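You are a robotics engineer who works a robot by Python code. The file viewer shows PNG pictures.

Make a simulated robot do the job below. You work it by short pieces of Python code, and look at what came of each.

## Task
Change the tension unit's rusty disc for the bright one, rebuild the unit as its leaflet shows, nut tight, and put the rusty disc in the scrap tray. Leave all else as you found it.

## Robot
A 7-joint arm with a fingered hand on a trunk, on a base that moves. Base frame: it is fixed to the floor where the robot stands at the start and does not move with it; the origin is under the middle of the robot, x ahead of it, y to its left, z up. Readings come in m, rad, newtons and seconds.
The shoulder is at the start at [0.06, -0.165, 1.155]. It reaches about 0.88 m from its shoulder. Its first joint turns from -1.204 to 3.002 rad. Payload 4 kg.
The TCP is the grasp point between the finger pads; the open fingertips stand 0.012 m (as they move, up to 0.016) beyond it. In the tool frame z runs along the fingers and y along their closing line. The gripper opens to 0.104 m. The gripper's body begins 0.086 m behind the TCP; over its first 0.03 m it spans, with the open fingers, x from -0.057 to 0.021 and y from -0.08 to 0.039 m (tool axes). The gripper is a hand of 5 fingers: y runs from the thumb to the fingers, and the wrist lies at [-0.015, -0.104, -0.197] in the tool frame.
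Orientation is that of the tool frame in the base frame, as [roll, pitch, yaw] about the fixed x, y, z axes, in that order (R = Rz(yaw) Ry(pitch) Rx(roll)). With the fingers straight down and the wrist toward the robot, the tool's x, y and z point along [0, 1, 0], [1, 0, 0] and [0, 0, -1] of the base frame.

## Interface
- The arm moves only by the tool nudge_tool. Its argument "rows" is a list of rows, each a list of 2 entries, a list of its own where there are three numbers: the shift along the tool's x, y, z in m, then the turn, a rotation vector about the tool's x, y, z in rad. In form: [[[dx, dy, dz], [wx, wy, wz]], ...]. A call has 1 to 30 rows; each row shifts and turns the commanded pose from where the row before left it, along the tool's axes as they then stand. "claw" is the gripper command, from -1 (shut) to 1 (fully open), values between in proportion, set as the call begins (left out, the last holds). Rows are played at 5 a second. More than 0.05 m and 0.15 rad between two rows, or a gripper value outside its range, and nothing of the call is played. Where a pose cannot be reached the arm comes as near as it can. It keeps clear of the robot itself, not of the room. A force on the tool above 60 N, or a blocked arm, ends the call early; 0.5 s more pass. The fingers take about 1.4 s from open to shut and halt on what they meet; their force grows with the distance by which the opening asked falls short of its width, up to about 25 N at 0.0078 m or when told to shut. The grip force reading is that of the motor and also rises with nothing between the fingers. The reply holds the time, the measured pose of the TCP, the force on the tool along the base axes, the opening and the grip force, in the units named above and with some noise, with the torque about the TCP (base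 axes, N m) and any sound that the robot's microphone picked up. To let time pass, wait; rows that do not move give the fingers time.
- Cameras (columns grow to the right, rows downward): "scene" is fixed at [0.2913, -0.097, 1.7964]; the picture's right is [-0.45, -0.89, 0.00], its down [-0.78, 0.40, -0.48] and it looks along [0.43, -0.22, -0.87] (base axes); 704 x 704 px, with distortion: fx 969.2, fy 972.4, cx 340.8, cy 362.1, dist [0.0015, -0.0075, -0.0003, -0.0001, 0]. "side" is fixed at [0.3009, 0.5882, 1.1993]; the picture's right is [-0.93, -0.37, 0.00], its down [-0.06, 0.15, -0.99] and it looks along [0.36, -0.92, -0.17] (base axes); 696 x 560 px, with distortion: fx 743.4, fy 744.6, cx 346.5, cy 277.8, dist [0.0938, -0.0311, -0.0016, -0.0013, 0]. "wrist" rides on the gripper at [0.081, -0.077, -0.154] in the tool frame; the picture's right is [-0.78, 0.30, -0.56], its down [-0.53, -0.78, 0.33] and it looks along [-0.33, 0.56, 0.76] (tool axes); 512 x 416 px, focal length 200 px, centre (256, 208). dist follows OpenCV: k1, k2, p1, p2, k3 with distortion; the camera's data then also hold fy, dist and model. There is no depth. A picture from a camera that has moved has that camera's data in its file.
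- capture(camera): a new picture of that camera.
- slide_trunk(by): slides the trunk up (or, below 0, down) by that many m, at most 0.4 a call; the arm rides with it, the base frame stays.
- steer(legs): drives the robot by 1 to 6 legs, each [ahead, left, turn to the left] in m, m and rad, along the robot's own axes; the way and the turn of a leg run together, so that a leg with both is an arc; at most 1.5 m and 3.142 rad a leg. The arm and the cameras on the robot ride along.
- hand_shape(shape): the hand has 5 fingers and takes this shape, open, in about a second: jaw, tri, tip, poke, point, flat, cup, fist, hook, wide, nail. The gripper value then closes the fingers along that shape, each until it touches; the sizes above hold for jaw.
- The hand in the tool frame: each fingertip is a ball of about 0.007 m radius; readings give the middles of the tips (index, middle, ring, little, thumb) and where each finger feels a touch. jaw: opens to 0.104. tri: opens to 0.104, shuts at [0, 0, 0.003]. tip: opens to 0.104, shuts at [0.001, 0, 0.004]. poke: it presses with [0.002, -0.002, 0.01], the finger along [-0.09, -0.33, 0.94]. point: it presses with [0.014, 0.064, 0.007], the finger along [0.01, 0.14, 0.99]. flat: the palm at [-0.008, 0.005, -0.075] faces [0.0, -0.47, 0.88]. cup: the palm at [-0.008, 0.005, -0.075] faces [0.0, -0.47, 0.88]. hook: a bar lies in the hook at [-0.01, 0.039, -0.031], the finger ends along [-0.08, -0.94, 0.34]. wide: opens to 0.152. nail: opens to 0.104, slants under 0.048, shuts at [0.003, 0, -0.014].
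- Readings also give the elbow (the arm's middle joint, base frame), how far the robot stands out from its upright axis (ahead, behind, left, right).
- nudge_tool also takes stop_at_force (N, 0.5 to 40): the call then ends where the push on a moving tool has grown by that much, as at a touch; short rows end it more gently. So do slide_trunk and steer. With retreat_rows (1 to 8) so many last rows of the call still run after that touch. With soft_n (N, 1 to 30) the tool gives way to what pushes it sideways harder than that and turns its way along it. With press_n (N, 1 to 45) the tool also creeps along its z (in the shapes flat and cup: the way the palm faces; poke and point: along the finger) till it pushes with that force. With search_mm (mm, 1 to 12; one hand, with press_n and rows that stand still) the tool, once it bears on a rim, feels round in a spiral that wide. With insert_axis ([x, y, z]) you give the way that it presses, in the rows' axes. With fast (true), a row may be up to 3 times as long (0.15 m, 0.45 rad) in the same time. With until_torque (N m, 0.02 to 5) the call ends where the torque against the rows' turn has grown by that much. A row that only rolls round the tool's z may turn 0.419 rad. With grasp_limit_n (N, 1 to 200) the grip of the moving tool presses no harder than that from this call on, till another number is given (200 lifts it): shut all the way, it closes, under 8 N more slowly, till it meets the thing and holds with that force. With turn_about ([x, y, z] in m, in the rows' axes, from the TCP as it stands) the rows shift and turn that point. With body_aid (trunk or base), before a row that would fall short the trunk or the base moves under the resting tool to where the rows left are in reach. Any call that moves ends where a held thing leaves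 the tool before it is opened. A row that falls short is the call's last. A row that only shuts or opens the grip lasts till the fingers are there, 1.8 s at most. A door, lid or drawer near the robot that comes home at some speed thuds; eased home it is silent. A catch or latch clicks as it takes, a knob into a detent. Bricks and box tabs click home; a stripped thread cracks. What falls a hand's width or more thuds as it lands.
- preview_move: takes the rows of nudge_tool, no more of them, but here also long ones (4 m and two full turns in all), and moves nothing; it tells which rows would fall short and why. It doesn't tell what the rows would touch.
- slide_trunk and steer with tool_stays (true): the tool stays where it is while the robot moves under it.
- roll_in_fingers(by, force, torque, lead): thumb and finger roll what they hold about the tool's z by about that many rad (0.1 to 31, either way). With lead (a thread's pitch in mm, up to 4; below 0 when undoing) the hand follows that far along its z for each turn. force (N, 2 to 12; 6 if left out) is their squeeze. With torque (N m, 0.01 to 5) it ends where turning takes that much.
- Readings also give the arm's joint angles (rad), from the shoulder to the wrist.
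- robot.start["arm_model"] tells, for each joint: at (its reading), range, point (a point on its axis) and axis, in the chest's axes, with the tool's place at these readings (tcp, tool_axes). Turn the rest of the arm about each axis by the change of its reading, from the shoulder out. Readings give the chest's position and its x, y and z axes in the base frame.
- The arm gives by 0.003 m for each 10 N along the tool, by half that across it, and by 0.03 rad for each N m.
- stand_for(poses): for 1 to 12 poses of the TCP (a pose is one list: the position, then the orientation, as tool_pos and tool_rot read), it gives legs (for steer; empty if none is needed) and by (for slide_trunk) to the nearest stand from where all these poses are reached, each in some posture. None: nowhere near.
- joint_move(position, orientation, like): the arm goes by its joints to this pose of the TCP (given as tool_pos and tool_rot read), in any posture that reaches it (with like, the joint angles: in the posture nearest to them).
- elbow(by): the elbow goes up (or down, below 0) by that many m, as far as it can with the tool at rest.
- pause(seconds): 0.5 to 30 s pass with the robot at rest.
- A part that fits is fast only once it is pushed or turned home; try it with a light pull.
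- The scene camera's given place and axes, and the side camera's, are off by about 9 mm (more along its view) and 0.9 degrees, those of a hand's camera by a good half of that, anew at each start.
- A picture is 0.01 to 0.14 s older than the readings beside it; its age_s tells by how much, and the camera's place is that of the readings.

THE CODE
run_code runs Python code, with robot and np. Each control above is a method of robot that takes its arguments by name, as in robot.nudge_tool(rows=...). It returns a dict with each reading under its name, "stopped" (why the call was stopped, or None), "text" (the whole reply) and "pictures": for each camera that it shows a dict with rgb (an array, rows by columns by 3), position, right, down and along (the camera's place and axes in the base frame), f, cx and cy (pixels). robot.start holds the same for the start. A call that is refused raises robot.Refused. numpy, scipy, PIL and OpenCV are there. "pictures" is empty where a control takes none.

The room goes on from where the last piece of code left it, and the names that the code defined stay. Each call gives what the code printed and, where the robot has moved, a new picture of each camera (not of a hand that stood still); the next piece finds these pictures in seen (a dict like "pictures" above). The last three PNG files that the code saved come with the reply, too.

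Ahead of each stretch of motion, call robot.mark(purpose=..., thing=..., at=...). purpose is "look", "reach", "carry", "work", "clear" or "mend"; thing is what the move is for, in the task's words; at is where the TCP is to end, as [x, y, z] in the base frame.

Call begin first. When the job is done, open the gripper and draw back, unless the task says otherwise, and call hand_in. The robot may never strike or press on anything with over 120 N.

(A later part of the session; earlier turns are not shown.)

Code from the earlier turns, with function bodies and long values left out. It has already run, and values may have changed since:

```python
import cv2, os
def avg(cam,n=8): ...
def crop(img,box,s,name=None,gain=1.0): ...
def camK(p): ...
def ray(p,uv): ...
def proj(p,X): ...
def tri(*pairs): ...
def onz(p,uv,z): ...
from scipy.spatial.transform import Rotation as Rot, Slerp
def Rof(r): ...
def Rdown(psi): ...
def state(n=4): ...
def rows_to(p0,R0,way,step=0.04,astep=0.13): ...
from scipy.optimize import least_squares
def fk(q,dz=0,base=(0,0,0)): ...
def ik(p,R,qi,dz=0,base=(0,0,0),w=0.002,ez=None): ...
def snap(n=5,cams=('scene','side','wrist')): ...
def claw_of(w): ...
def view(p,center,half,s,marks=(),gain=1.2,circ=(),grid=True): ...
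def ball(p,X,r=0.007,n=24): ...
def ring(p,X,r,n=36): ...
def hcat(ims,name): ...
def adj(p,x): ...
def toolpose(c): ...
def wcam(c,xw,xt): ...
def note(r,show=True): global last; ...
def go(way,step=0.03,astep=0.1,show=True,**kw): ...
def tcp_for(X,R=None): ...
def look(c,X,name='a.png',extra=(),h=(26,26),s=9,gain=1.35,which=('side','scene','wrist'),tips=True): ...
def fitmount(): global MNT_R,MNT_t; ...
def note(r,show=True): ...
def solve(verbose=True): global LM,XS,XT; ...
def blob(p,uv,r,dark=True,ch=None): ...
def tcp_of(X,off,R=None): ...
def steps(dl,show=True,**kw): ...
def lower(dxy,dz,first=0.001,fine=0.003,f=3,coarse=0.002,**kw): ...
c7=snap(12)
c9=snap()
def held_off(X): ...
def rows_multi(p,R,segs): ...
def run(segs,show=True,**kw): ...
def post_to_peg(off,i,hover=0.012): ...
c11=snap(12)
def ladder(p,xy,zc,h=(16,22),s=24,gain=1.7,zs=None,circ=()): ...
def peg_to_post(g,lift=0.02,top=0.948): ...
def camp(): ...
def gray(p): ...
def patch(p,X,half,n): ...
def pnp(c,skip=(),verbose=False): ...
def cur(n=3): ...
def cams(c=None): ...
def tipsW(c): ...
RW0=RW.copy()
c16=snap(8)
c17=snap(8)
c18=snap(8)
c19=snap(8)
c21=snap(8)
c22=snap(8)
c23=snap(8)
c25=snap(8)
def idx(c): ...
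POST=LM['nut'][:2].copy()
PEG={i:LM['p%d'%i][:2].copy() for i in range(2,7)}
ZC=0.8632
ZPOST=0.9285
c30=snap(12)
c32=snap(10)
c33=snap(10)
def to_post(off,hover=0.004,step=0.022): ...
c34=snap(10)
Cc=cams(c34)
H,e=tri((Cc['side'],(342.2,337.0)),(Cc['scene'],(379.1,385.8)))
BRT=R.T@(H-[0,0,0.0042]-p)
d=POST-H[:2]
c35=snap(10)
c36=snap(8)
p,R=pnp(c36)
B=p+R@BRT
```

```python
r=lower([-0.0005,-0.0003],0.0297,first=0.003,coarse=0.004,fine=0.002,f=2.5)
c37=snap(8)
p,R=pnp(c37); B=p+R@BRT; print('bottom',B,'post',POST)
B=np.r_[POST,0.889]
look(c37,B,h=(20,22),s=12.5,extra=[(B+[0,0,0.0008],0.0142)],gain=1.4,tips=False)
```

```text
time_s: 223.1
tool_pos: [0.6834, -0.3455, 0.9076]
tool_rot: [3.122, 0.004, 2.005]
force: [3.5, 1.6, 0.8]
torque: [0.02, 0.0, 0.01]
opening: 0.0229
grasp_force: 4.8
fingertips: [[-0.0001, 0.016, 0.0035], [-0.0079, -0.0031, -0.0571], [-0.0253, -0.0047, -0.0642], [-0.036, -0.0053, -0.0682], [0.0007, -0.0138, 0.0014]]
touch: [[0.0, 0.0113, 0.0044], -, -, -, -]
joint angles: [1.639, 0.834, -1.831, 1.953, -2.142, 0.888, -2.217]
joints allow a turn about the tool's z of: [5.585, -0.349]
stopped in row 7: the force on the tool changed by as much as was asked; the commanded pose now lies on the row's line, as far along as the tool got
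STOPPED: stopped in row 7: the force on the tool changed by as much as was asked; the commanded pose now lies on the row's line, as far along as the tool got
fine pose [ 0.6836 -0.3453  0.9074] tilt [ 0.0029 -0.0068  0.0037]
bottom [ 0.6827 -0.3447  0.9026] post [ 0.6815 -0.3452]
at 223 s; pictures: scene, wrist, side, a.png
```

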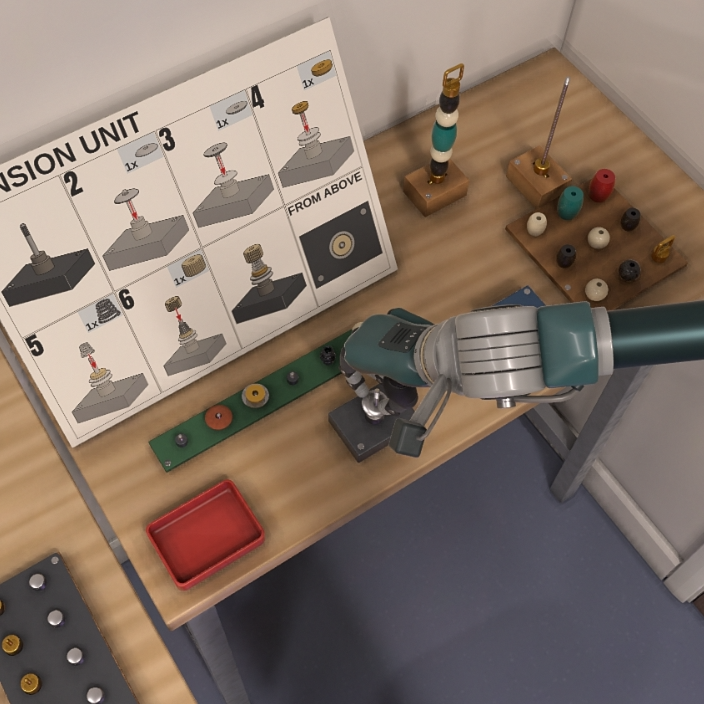

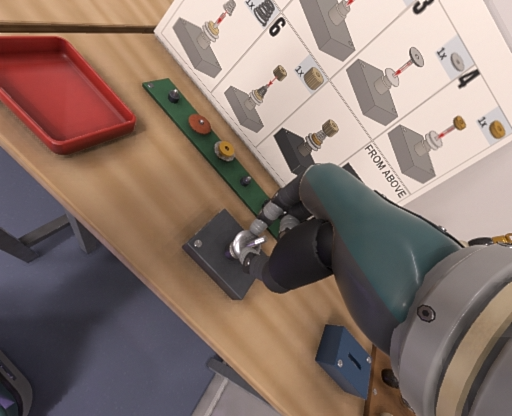

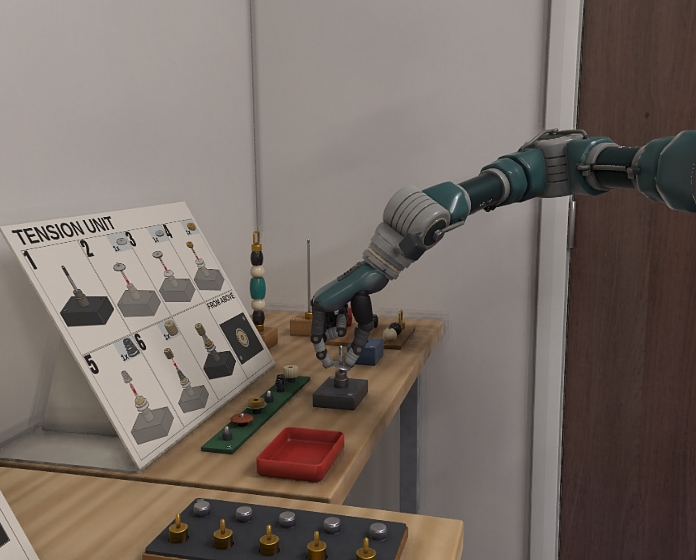

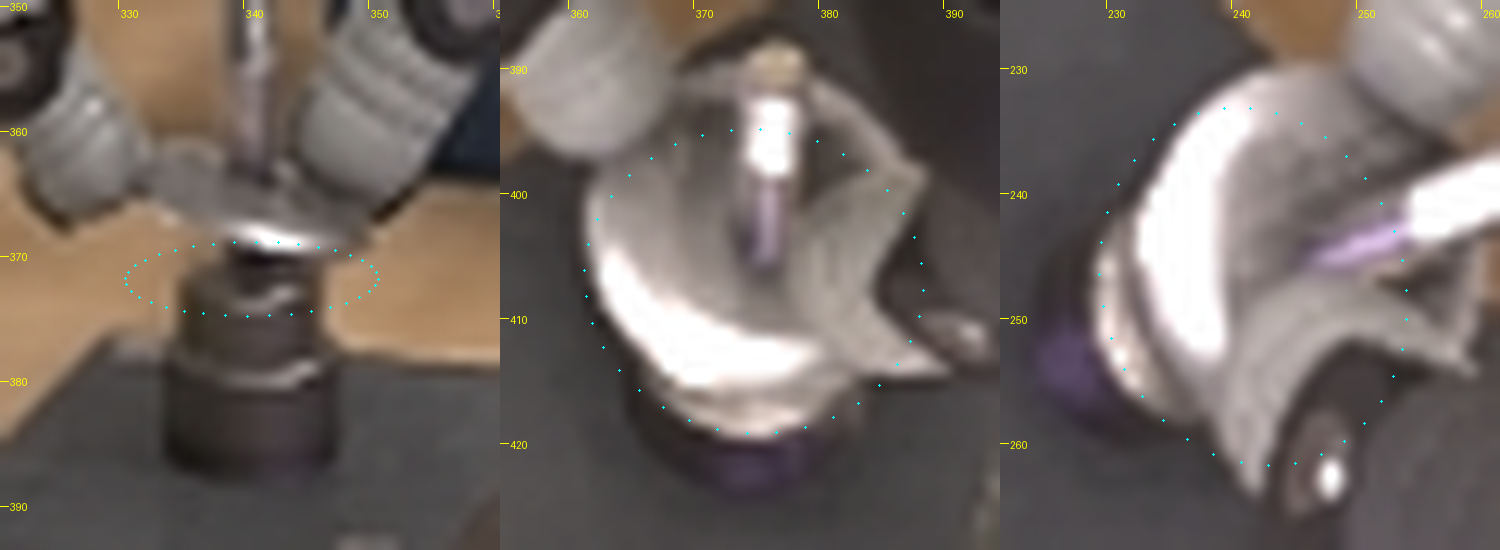

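```python
robot.mark(purpose='clear',thing='the bright disc',at=cur()[0].tolist())
r=steps([[0,0,0]],claw=claw_of(0.039))
c38=snap(8)
look(c38,B,h=(20,22),s=12.5,extra=[(B+[0,0,0.0008],0.0142)],gain=1.4,tips=False)
B3=np.r_[PEG[3],ZC]
look(c38,B3+[0,0,0.003],'b.png',h=(21,18),s=12,extra=[(B3+[0,0,0.0035],0.0142),(B3+[0,0,0.0093],0.0103),(B3+[0,0,0.0093],0.0035)],gain=1.4,tips=False)
```

```text
time_s: 224.2
tool_pos: [0.6822, -0.3468, 0.9073]
tool_rot: [3.124, 0.001, 2.007]
force: [0.4, 0.7, 1.0]
mean force: [1.08, 0.5, 0.31]
torque: [0.0, 0.0, -0.02]
opening: 0.0365
grasp_force: 0.0
fingertips: [[0.0004, 0.0275, 0.0037], [-0.0079, -0.0051, -0.0472], [-0.0247, -0.007, -0.0559], [-0.0374, -0.0093, -0.0617], [-0.0005, -0.0272, 0.0027]]
joint angles: [1.637, 0.834, -1.831, 1.955, -2.14, 0.89, -2.217]
joints allow a turn about the tool's z of: [5.585, -0.349]
fine pose [ 0.6825 -0.3461  0.9069] tilt [ 0.0041 -0.0052  0.0037]
at 224 s; pictures: scene, wrist, side, a.png, b.png
```

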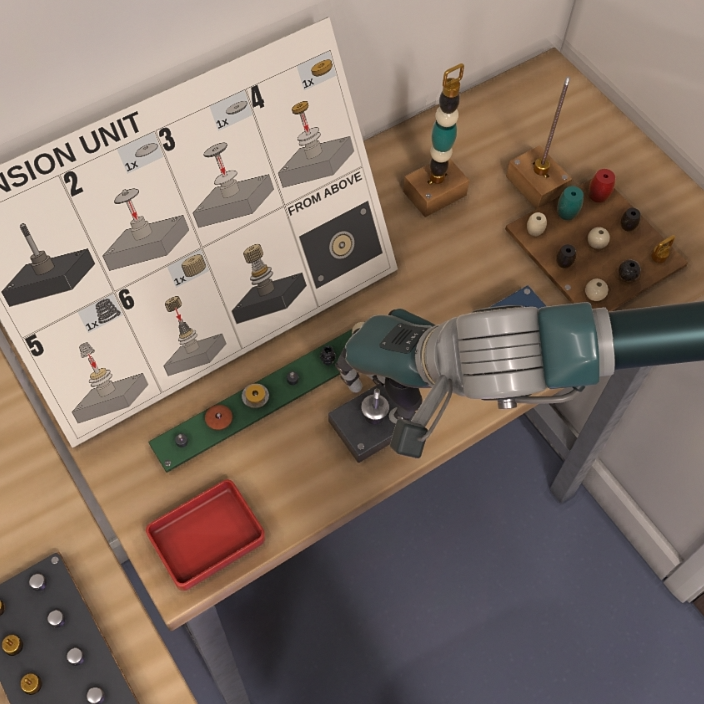

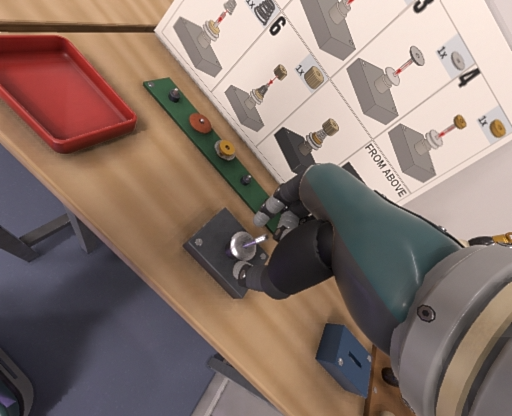

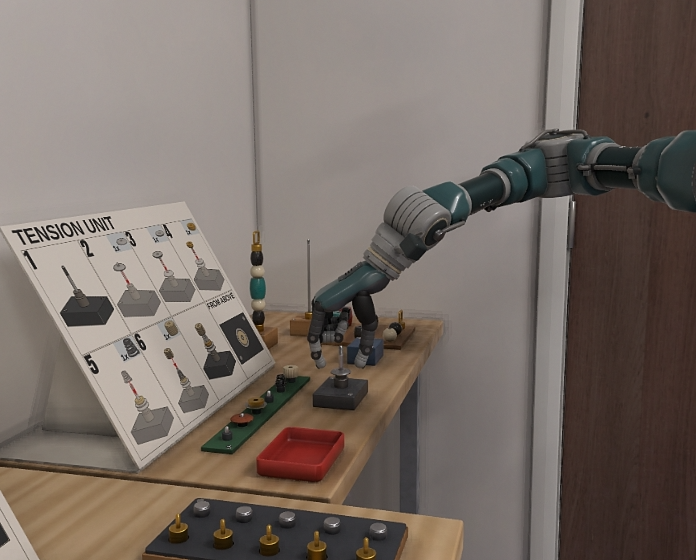

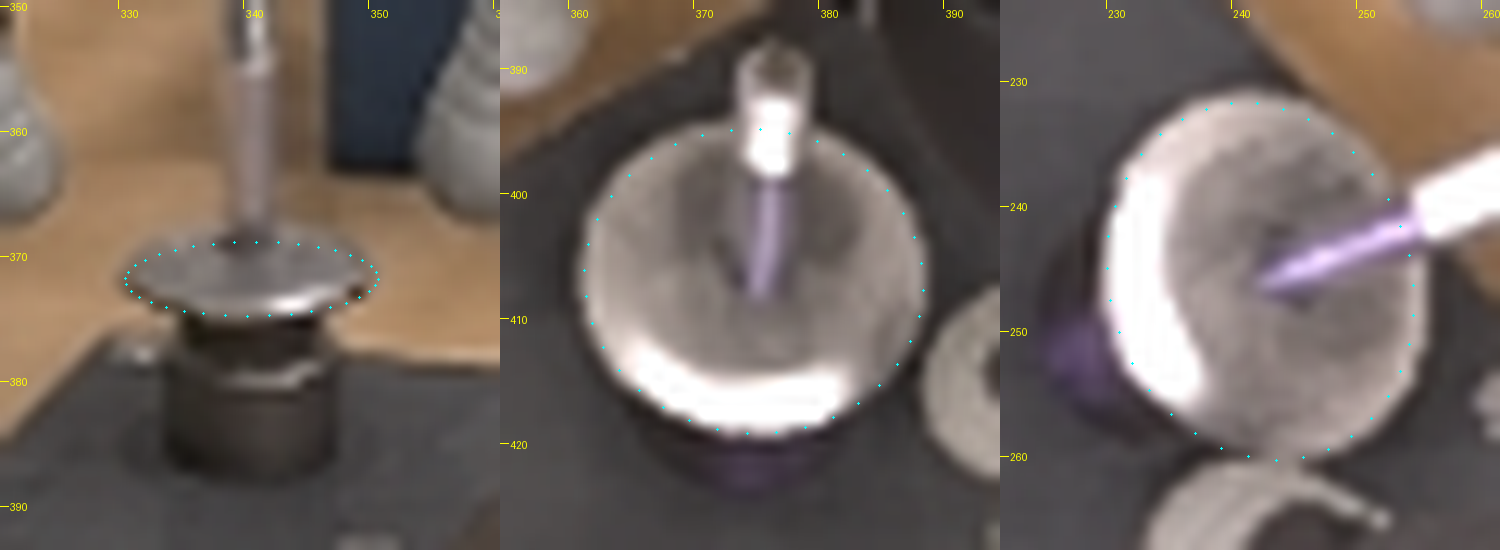

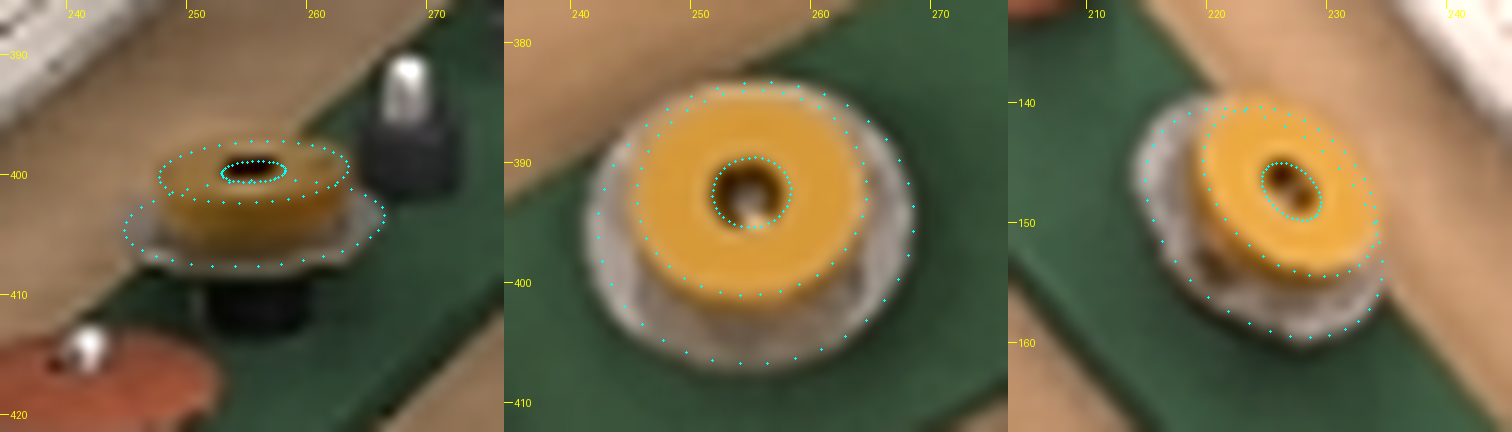

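```python
C0=cams()
LP=np.array([tri((C0['scene'],a),(C0['side'],b))[0] for a,b in (((74.5,446),(140,469)),((397,270),(274,365)),((330,18),(186,203)))])
LN=np.cross(LP[1]-LP[0],LP[2]-LP[0]); LN/=np.linalg.norm(LN)
HM=np.ones((416,512),np.uint8)*255
cv2.fillPoly(HM,[np.array([(225,215),(250,190),(300,150),(340,150),(470,225),(512,225),(512,416),(380,416),(370,345),(325,295),(270,312),(222,295)])],0)
def relpose(ref,c,verbose=True):
    if 'wfit' not in ref: pnp(ref)
    g=lambda p:cv2.cvtColor(p['rgb'],cv2.COLOR_RGB2GRAY).astype(np.float32)
    def nrm(a):
        a=np.log(a+10); h=a-cv2.GaussianBlur(a,(0,0),8); return np.clip(128+h*170,0,255).astype(np.uint8)
    a,b=nrm(g(ref['wrist'])),nrm(g(c['wrist']))
    pts=cv2.goodFeaturesToTrack(a,250,0.02,7,mask=HM)
    w=ref['wfit']; X=[]
    for uv in pts[:,0]:
        o,v=ray(w,uv); t1=(0.853-o[2])/v[2] if v[2]<0 else 9; t2=((LP[0]-o)@LN)/(v@LN); t2=t2 if t2>0 else 9
        X.append(o+v*min(t1,t2))
    X=np.array(X)
    c['p']=c.get('p',np.array(last['tool_pos']))
    w0=wcam(c,XS['wrist'],np.zeros(6))[0]
    guess=proj(w0,X).astype(np.float32).reshape(-1,1,2)
    q,st,er=cv2.calcOpticalFlowPyrLK(a,b,pts,guess.copy(),winSize=(13,13),maxLevel=1,flags=cv2.OPTFLOW_USE_INITIAL_FLOW,criteria=(3,40,0.003))
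    ok=(st[:,0]==1)&(np.linalg.norm(q-guess,axis=2)[:,0]<6)&(np.linalg.norm(X-w['position'],axis=1)<0.5)
    X,q=X[ok],q[ok,0]
    f=lambda x:((proj(wcam(c,XS['wrist'],x)[0],X)-q)/0.15).ravel()
    s=least_squares(f,np.zeros(6),x_scale=0.001,loss='soft_l1'); s=least_squares(f,s.x,x_scale=0.001,loss='cauchy')
    cam,p,R=wcam(c,XS['wrist'],s.x)
    d=ref['Rfit'].T@(p-ref['pfit']); wv=Rot.from_matrix(ref['Rfit'].T@R).as_rotvec()
    if verbose: print('n',ok.sum(),'med',np.median(np.abs(s.fun))*0.15,'offset from ref (tool mm)',(d*1000).round(2),'rot',wv)
    return d,wv
for c in (c19,c11,c7,c16,c9): pnp(c)
relpose(c19,c18); relpose(c32,c30); relpose(c32,c33); relpose(c25,c22); relpose(c25,c23); relpose(c25,c21)
RW=RW0@Rot.from_rotvec([-0.022,0,0]).as_matrix()
def post_to(g,top=0.948):
    p,R=cur(); f=lambda t,z:np.r_[p[:2]*(1-t)+g[:2]*t,z]
    return [(np.r_[p[:2],top-0.004],0.014),(f(0.3,top),0.022),(f(0.75,g[2]+0.045),0.025),(f(0.98,g[2]+0.016),0.018),(g+[0,0,0.005],0.007),(g,0.003)]
g=0.5*(c19['pfit']+c19['p']); print(c19['pfit'],c19['p'])
robot.mark(purpose='reach',thing="the upper disc with the washer",at=g.tolist())
r=run(post_to(g+[0,0,0.0005]))
c39=snap(10)
d,wv=relpose(c19,c39)
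hcat([view(cams(c)['side'],(256,402),(28,16),14,gain=1.6) for c in (c19,c39)],'a.png')
```

```text
n 131 med 0.09435789718924072 offset from ref (tool mm) [ -2.04   1.74 -11.34] rot [0.0022 0.0004 0.0004]
n 93 med 0.02891339398695436 offset from ref (tool mm) [ 0.58 -0.2  -0.34] rot [-0.0003  0.0001 -0.0004]
n 91 med 0.0578496447219905 offset from ref (tool mm) [-0.16 -0.06 -3.98] rot [ 0.0008 -0.0003  0.0003]
n 181 med 0.05811529393970716 offset from ref (tool mm) [-1.2   1.2  -0.27] rot [ 0.0124 -0.0013  0.0004]
n 179 med 0.06017481160800742 offset from ref (tool mm) [0.02 0.73 0.48] rot [ 0.0137 -0.0009  0.0008]
n 177 med 0.0647294895647974 offset from ref (tool mm) [-0.8   1.12  1.47] rot [ 0.0131 -0.0011  0.0005]
[ 0.7615 -0.2429  0.8702] [ 0.761  -0.244   0.8708]
time_s: 227.5
tool_pos: [0.7617, -0.2427, 0.8712]
tool_rot: [3.118, -0.007, 2.006]
force: [0.4, 0.3, -0.5]
torque: [-0.01, 0.01, -0.01]
opening: 0.0366
grasp_force: 0.0
fingertips: [[0.0004, 0.0275, 0.0037], [-0.0079, -0.0051, -0.0472], [-0.0242, -0.0069, -0.0548], [-0.0374, -0.0093, -0.0617], [-0.0005, -0.0272, 0.0027]]
joint angles: [1.532, 0.456, -1.796, 1.536, -2.133, 0.838, -2.222]
joints allow a turn about the tool's z of: [2.269, -0.349]
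fine pose [ 0.7617 -0.2426  0.8703] tilt [-0.0035  0.0039 -0.0001]
n 119 med 0.03704466497428882 offset from ref (tool mm) [ 0.13  0.11 -0.22] rot [-0.0034  0.006   0.0034]
at 228 s; pictures: scene, wrist, side, a.png
```

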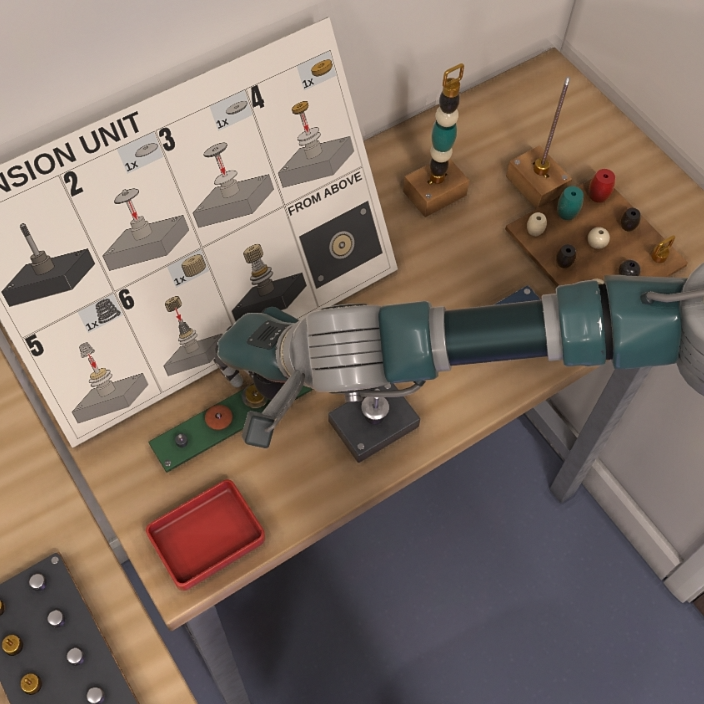

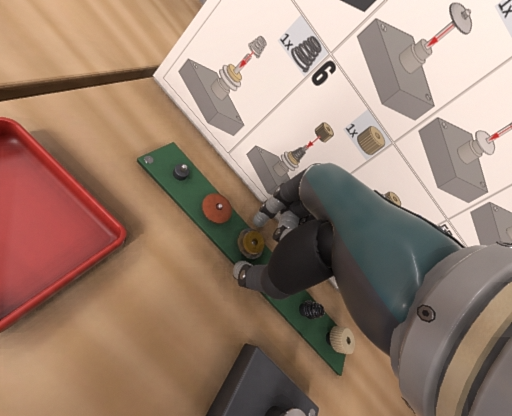

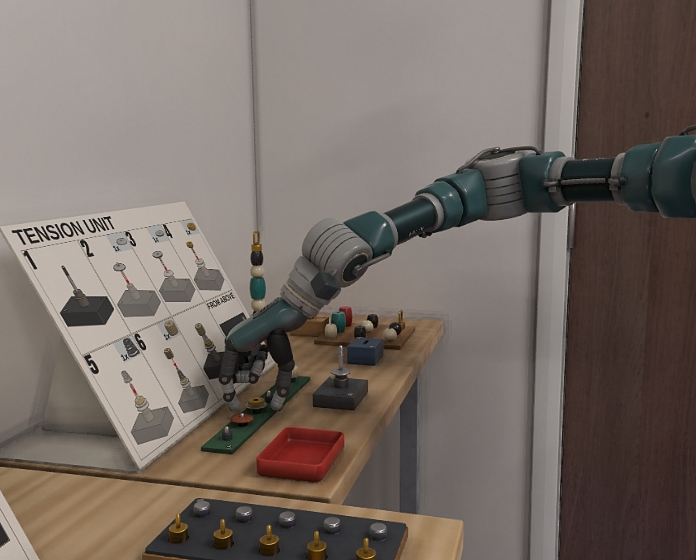

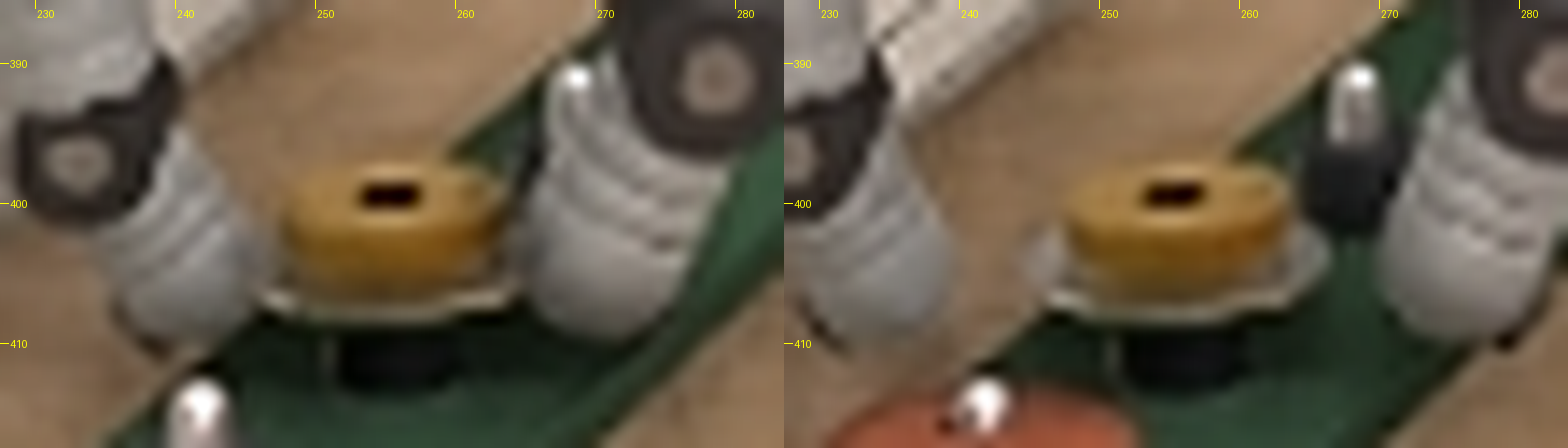

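```python
r=note(robot.nudge_tool(rows=[[[0.0,-0.0005,0.0002],[0,0,0]]],claw=claw_of(0.0325)),False)
c40=snap(6)
d,wv=relpose(c19,c40)
if abs(d[2])<0.0006 and abs(d[1]+0.0004)<0.0008:
    r=steps([[0,0,0]],claw=-1,grasp_limit_n=6)
c41=snap(10)
d,wv=relpose(c19,c41)
hcat([view(cams(c)['side'],(256,402),(28,16),14,gain=1.6) for c in (c40,c41)],'a.png')
hcat([view(cams(c)['wrist'],(250,243),(24,24),14,gain=1.4) for c in (c19,c41)],'b.png')
```

```text
n 119 med 0.03610601114621659 offset from ref (tool mm) [ 0.19  0.19 -0.44] rot [-0.0037  0.006   0.0037]
time_s: 229.7
tool_pos: [0.7618, -0.2428, 0.8714]
tool_rot: [3.118, -0.007, 2.006]
force: [-0.4, 0.3, -0.3]
mean force: [-0.11, 0.0, -0.1]
torque: [-0.01, -0.02, -0.02]
opening: 0.0259
grasp_force: 5.9
fingertips: [[0.002, 0.0189, 0.0036], [-0.0091, -0.0038, -0.0522], [-0.0252, -0.0074, -0.0599], [-0.0359, -0.007, -0.0652], [0.0001, -0.0195, 0.0017]]
touch: [[0.0001, 0.0144, 0.0036], -, -, -, [0.0006, -0.0145, 0.0028]]
joint angles: [1.532, 0.456, -1.796, 1.538, -2.133, 0.838, -2.222]
joints allow a turn about the tool's z of: [2.269, -0.349]
fine pose [ 0.7617 -0.2427  0.8705] tilt [-0.0038  0.0039  0.0002]
n 119 med 0.035644115953545 offset from ref (tool mm) [ 0.07  0.18 -0.34] rot [-0.0036  0.0059  0.0038]
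at 230 s; pictures: scene, wrist, side, a.png, b.png
```

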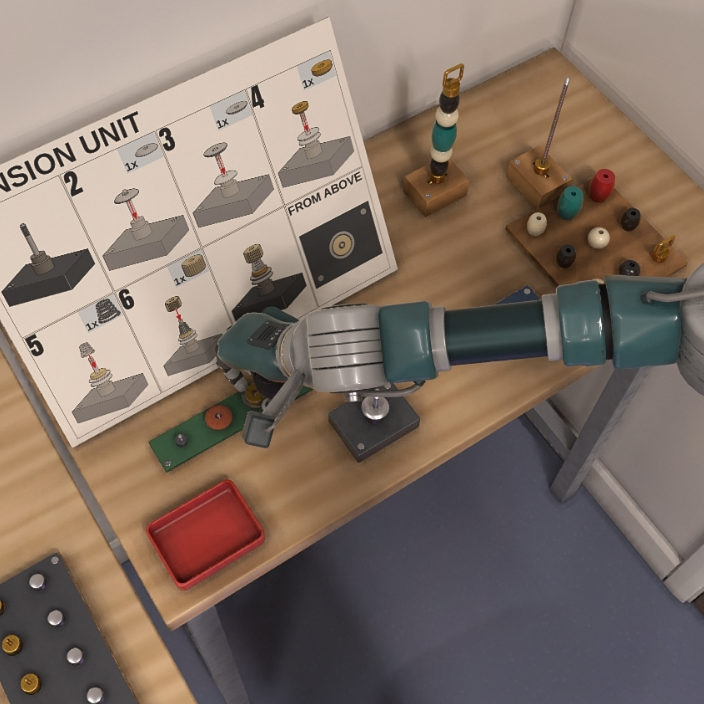

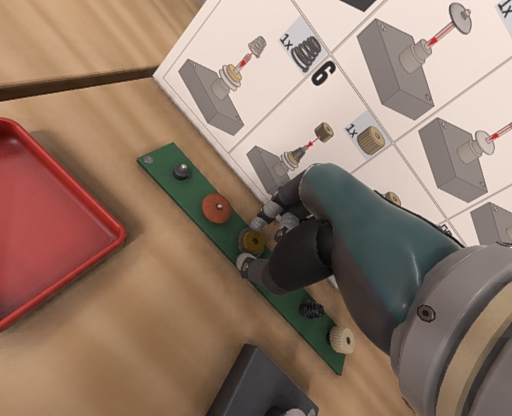

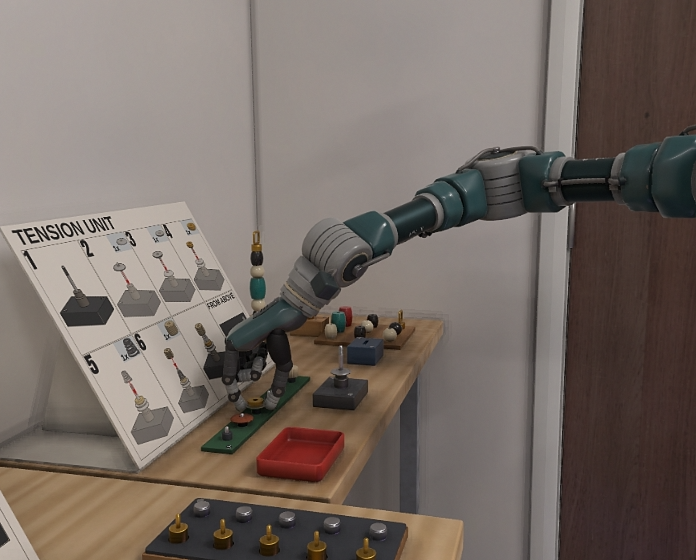

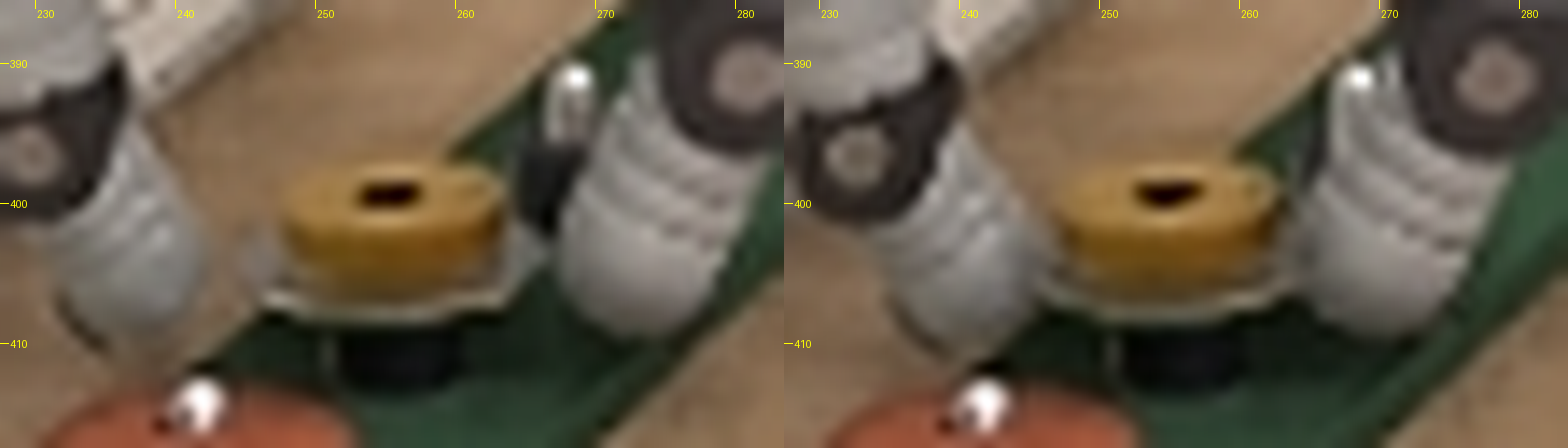

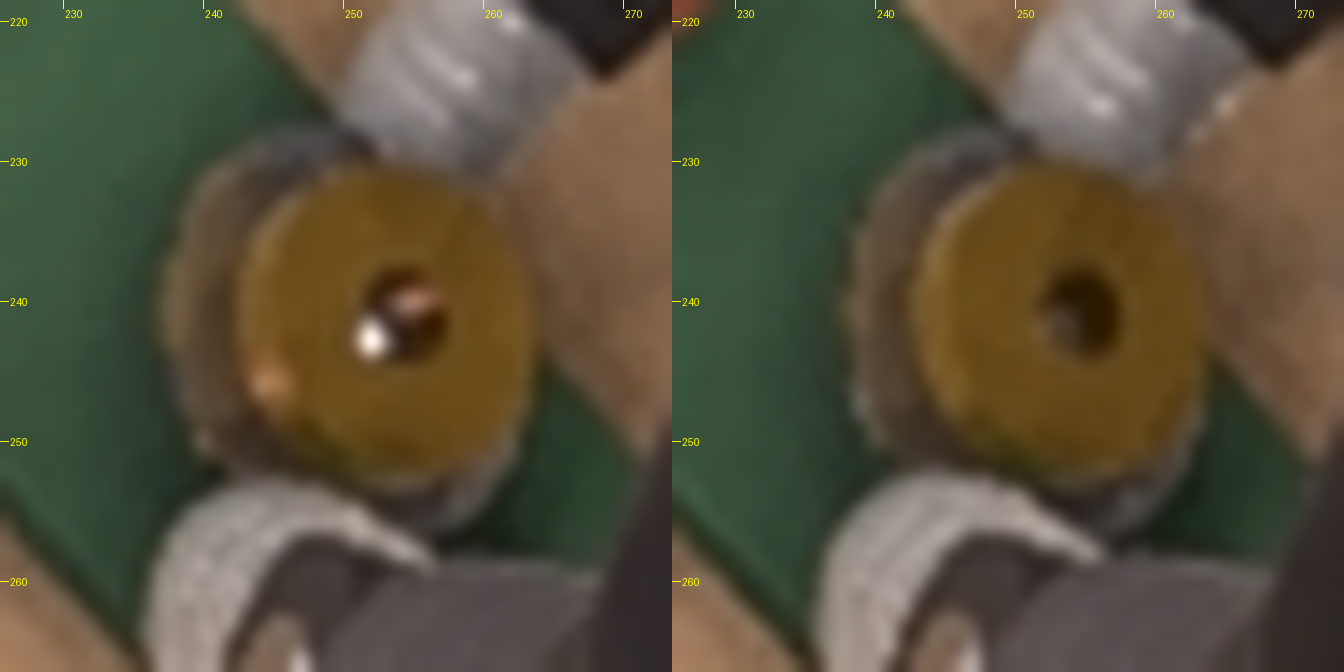

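```python
pnp(c17); print(c17['pfit'])
UD=np.array([0.0012,-0.0004,0.0076])
robot.mark(purpose='carry',thing="the upper disc with the washer, onto the post",at=tcp_of([*POST,0.8932],UD).tolist())
r=run(to_post(UD,hover=0.0035,step=0.02))
c42=snap(10)
p,R=pnp(c42,verbose=True); B=p+R@UD; print('bottom',B,'post',POST)
d,wv=relpose(c17,c42); print('world offset from c17',c17['Rfit']@d)
look(c42,B+[0,0,0.002],h=(20,22),s=12.5,extra=[(B+[0,0,0.0035],0.0142),(B+[0,0,0.0093],0.0103),(B+[0,0,0.0093],0.0035),(np.r_[POST,ZPOST],0.002)],gain=1.5,tips=False)
```

```text
[ 0.6821 -0.3459  0.9234]
time_s: 232.9
tool_pos: [0.6807, -0.346, 0.9415]
tool_rot: [3.123, -0.002, 2.007]
force: [0.0, -0.6, 0.1]
torque: [0.0, 0.0, 0.02]
opening: 0.0257
grasp_force: 6.1
fingertips: [[0.002, 0.0189, 0.0036], [-0.0098, -0.003, -0.0584], [-0.025, -0.0047, -0.0645], [-0.0369, -0.0054, -0.0714], [-0.0004, -0.0194, 0.0024]]
touch: [[0.0, 0.0139, 0.0038], -, -, -, [-0.0005, -0.0136, 0.003]]
joint angles: [1.67, 0.85, -1.766, 1.97, -2.056, 0.949, -2.269]
joints allow a turn about the tool's z of: [5.76, -0.349]
fine pose [ 0.6815 -0.3462  0.9406] tilt [0.0028 0.0016 0.0028]
2 [('rs', 0.93), ('rFL', 0.99), ('p3', 0.96), ('p4', 0.94), ('bs', 0.93), ('bA', 0.99), ('bB', 0.96), ('bC', 0.99), ('un', 0.96), ('uf', 0.91), ('us', 0.98), ('rNLb', 0.99)] rms 0.5186402924216282
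bottom [ 0.6807 -0.3452  0.933 ] post [ 0.6815 -0.3452]
n 181 med 0.10988210094953388 offset from ref (tool mm) [  0.03  -0.21 -17.38] rot [0.0035 0.0019 0.0047]
world offset from c17 [-0.0006 -0.0002  0.0174]
at 233 s; pictures: scene, wrist, side, a.png
```

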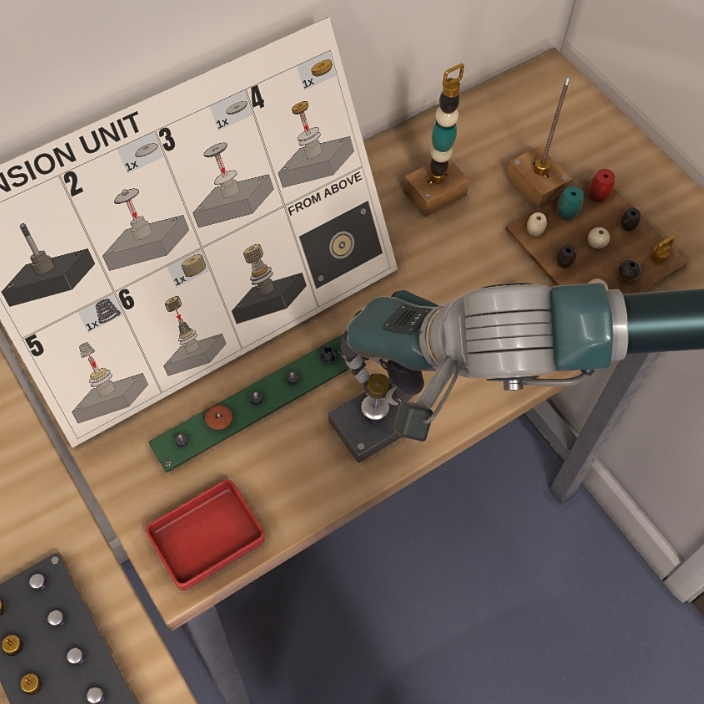

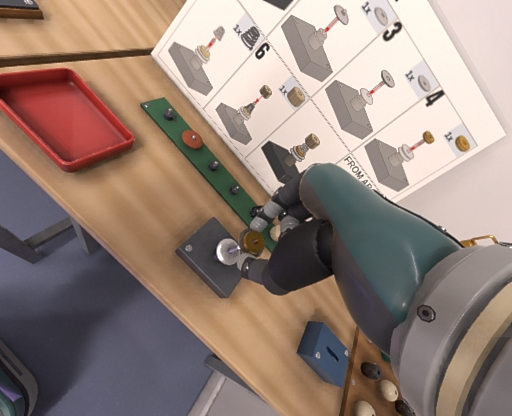

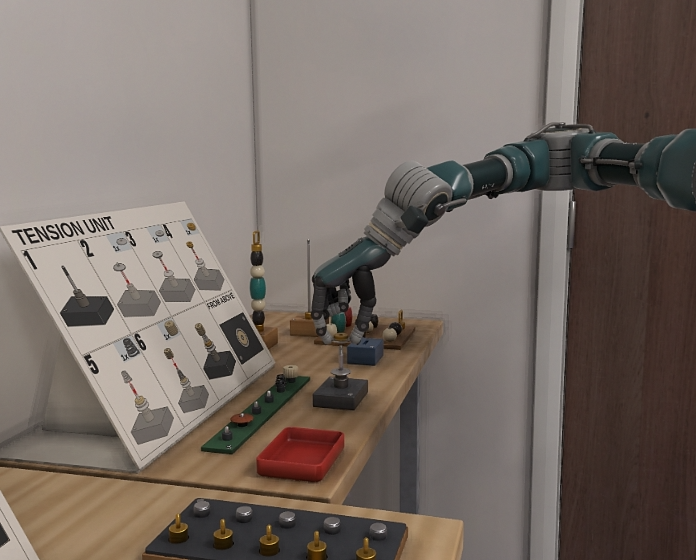

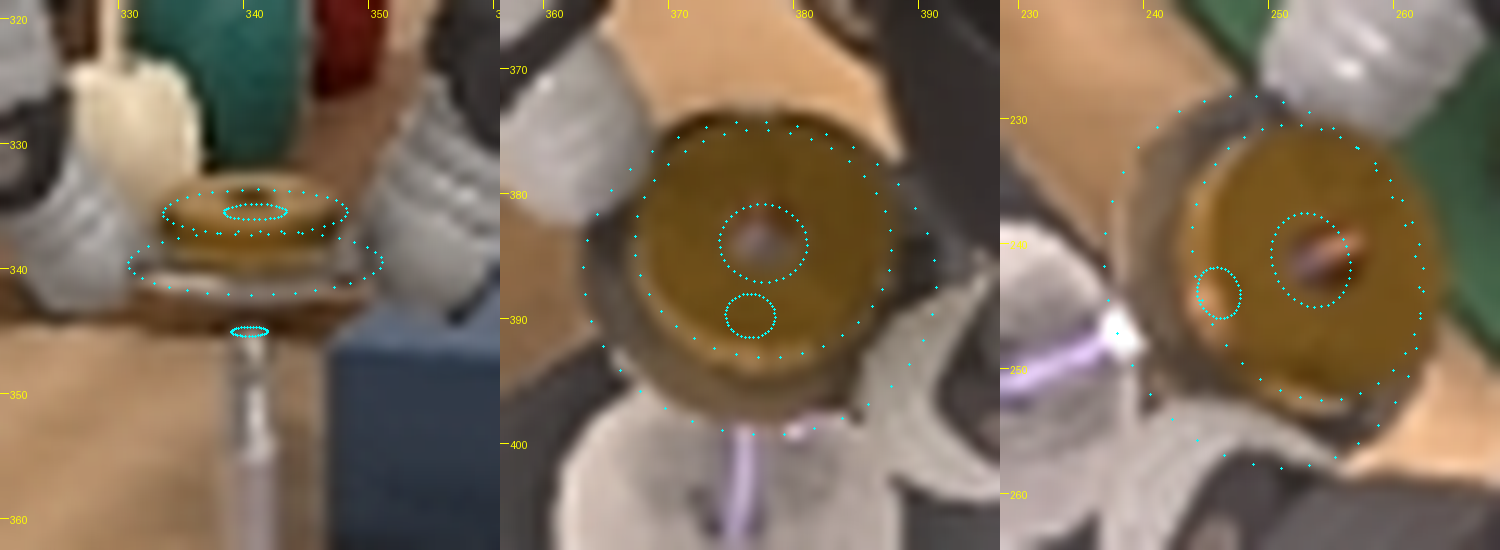

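```python
Cc=cams(c42)
H,e=tri((Cc['side'],(340.6,334.4)),(Cc['scene'],(377.3,383.3)),(Cc['wrist'],(254.8,241.0))); print(H,e)
UD=R.T@(H-[0,0,0.0093]-p); print(UD)
d=np.clip(POST-H[:2],-0.0008,0.0008)*0.6
r=steps([[d[0],d[1],-0.002]]+[[0,0,-0.002]]*4+[[0,0,-0.003]]*3,stop_at_force=2)
c43=snap(8)
p,R=pnp(c43); B=p+R@UD; print('bottom',B,'post',POST)
look(c43,B+[0,0,0.002],h=(20,22),s=12.5,extra=[(B+[0,0,0.0035],0.0142),(B+[0,0,0.0093],0.0103),(np.r_[POST,ZPOST],0.002)],gain=1.5,tips=False)
```

```text
[ 0.6811 -0.3453  0.9437] [0.0001364962825553503, 0.0003581017582190737, 0.0003428210852500062]
[ 0.001  -0.0001  0.0062]
time_s: 234.9
tool_pos: [0.6822, -0.3452, 0.922]
tool_rot: [3.124, 0.0, 2.006]
force: [0.0, 0.4, 0.4]
torque: [0.0, 0.03, 0.02]
opening: 0.0257
grasp_force: 6.0
fingertips: [[0.002, 0.0189, 0.0036], [-0.0098, -0.003, -0.0584], [-0.025, -0.0047, -0.0645], [-0.0369, -0.0054, -0.0714], [-0.0004, -0.0194, 0.0024]]
touch: [[-0.0002, 0.0137, 0.0031], -, -, -, [0.0016, -0.0146, 0.0037]]
joint angles: [1.632, 0.845, -1.778, 1.96, -2.105, 0.925, -2.251]
joints allow a turn about the tool's z of: [5.585, -0.349]
fine pose [ 0.6824 -0.3461  0.9212] tilt [0.0053 0.0007 0.003 ]
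bottom [ 0.682  -0.3452  0.915 ] post [ 0.6815 -0.3452]
at 235 s; pictures: scene, wrist, side, a.png
```

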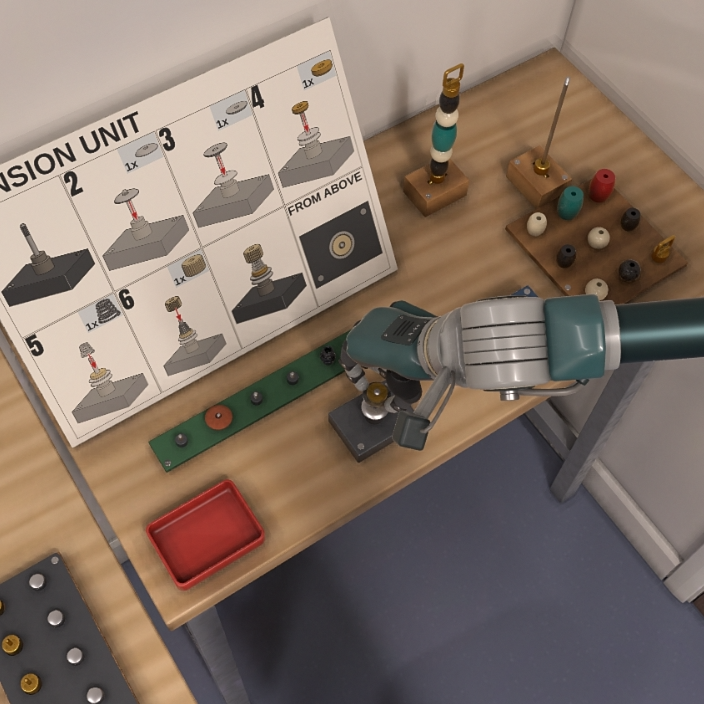

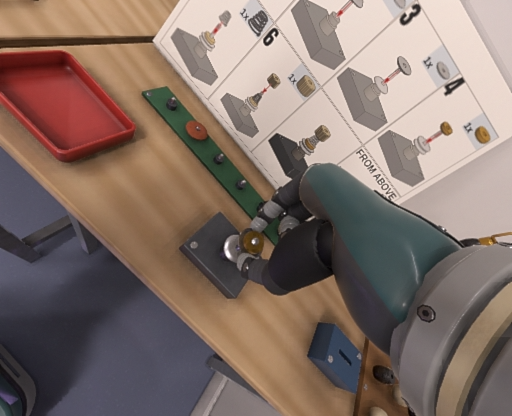

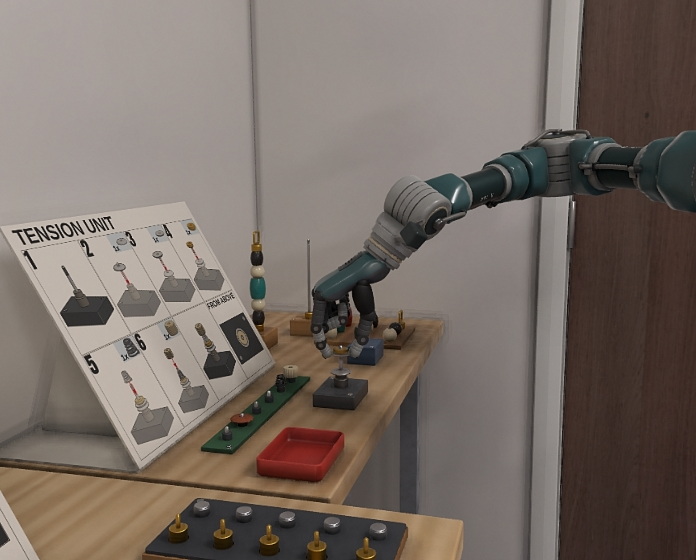

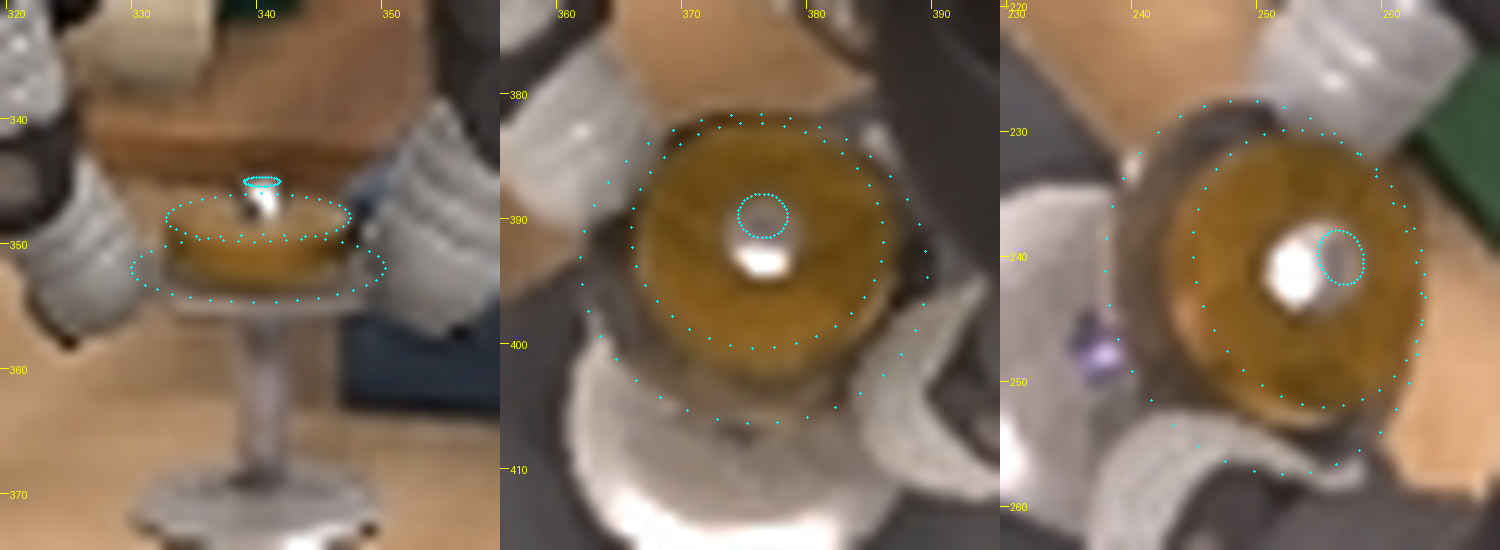

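```python
r=lower([-0.0004,0.0],0.0212,first=0.003,coarse=0.004,fine=0.002,f=2.5)
c44=snap(8)
p,R=pnp(c44); print(p)
B=np.r_[POST,0.8932]
look(c44,B+[0,0,0.002],h=(20,22),s=12.5,extra=[(B+[0,0,0.0035],0.0142),(B+[0,0,0.0093],0.0103)],gain=1.5,tips=False)
```

```text
time_s: 237.1
tool_pos: [0.6821, -0.3466, 0.9006]
tool_rot: [3.124, -0.002, 2.006]
force: [-0.8, 0.4, 0.0]
mean force: [0.05, 0.28, 0.42]
torque: [0.01, 0.02, -0.01]
opening: 0.0256
grasp_force: 5.9
fingertips: [[0.002, 0.0189, 0.0036], [-0.0098, -0.003, -0.0584], [-0.025, -0.0047, -0.0645], [-0.0369, -0.0054, -0.0714], [-0.0004, -0.0194, 0.0024]]
touch: [[0.0001, 0.0144, 0.0039], -, -, -, [0.0001, -0.0147, 0.0031]]
joint angles: [1.588, 0.841, -1.791, 1.953, -2.161, 0.901, -2.229]
joints allow a turn about the tool's z of: [5.585, -0.349]
fine pose [ 0.6816 -0.3463  0.9004] tilt [0.0041 0.0002 0.0036]
[ 0.6816 -0.3463  0.9004]
at 237 s; pictures: scene, wrist, side, a.png
```

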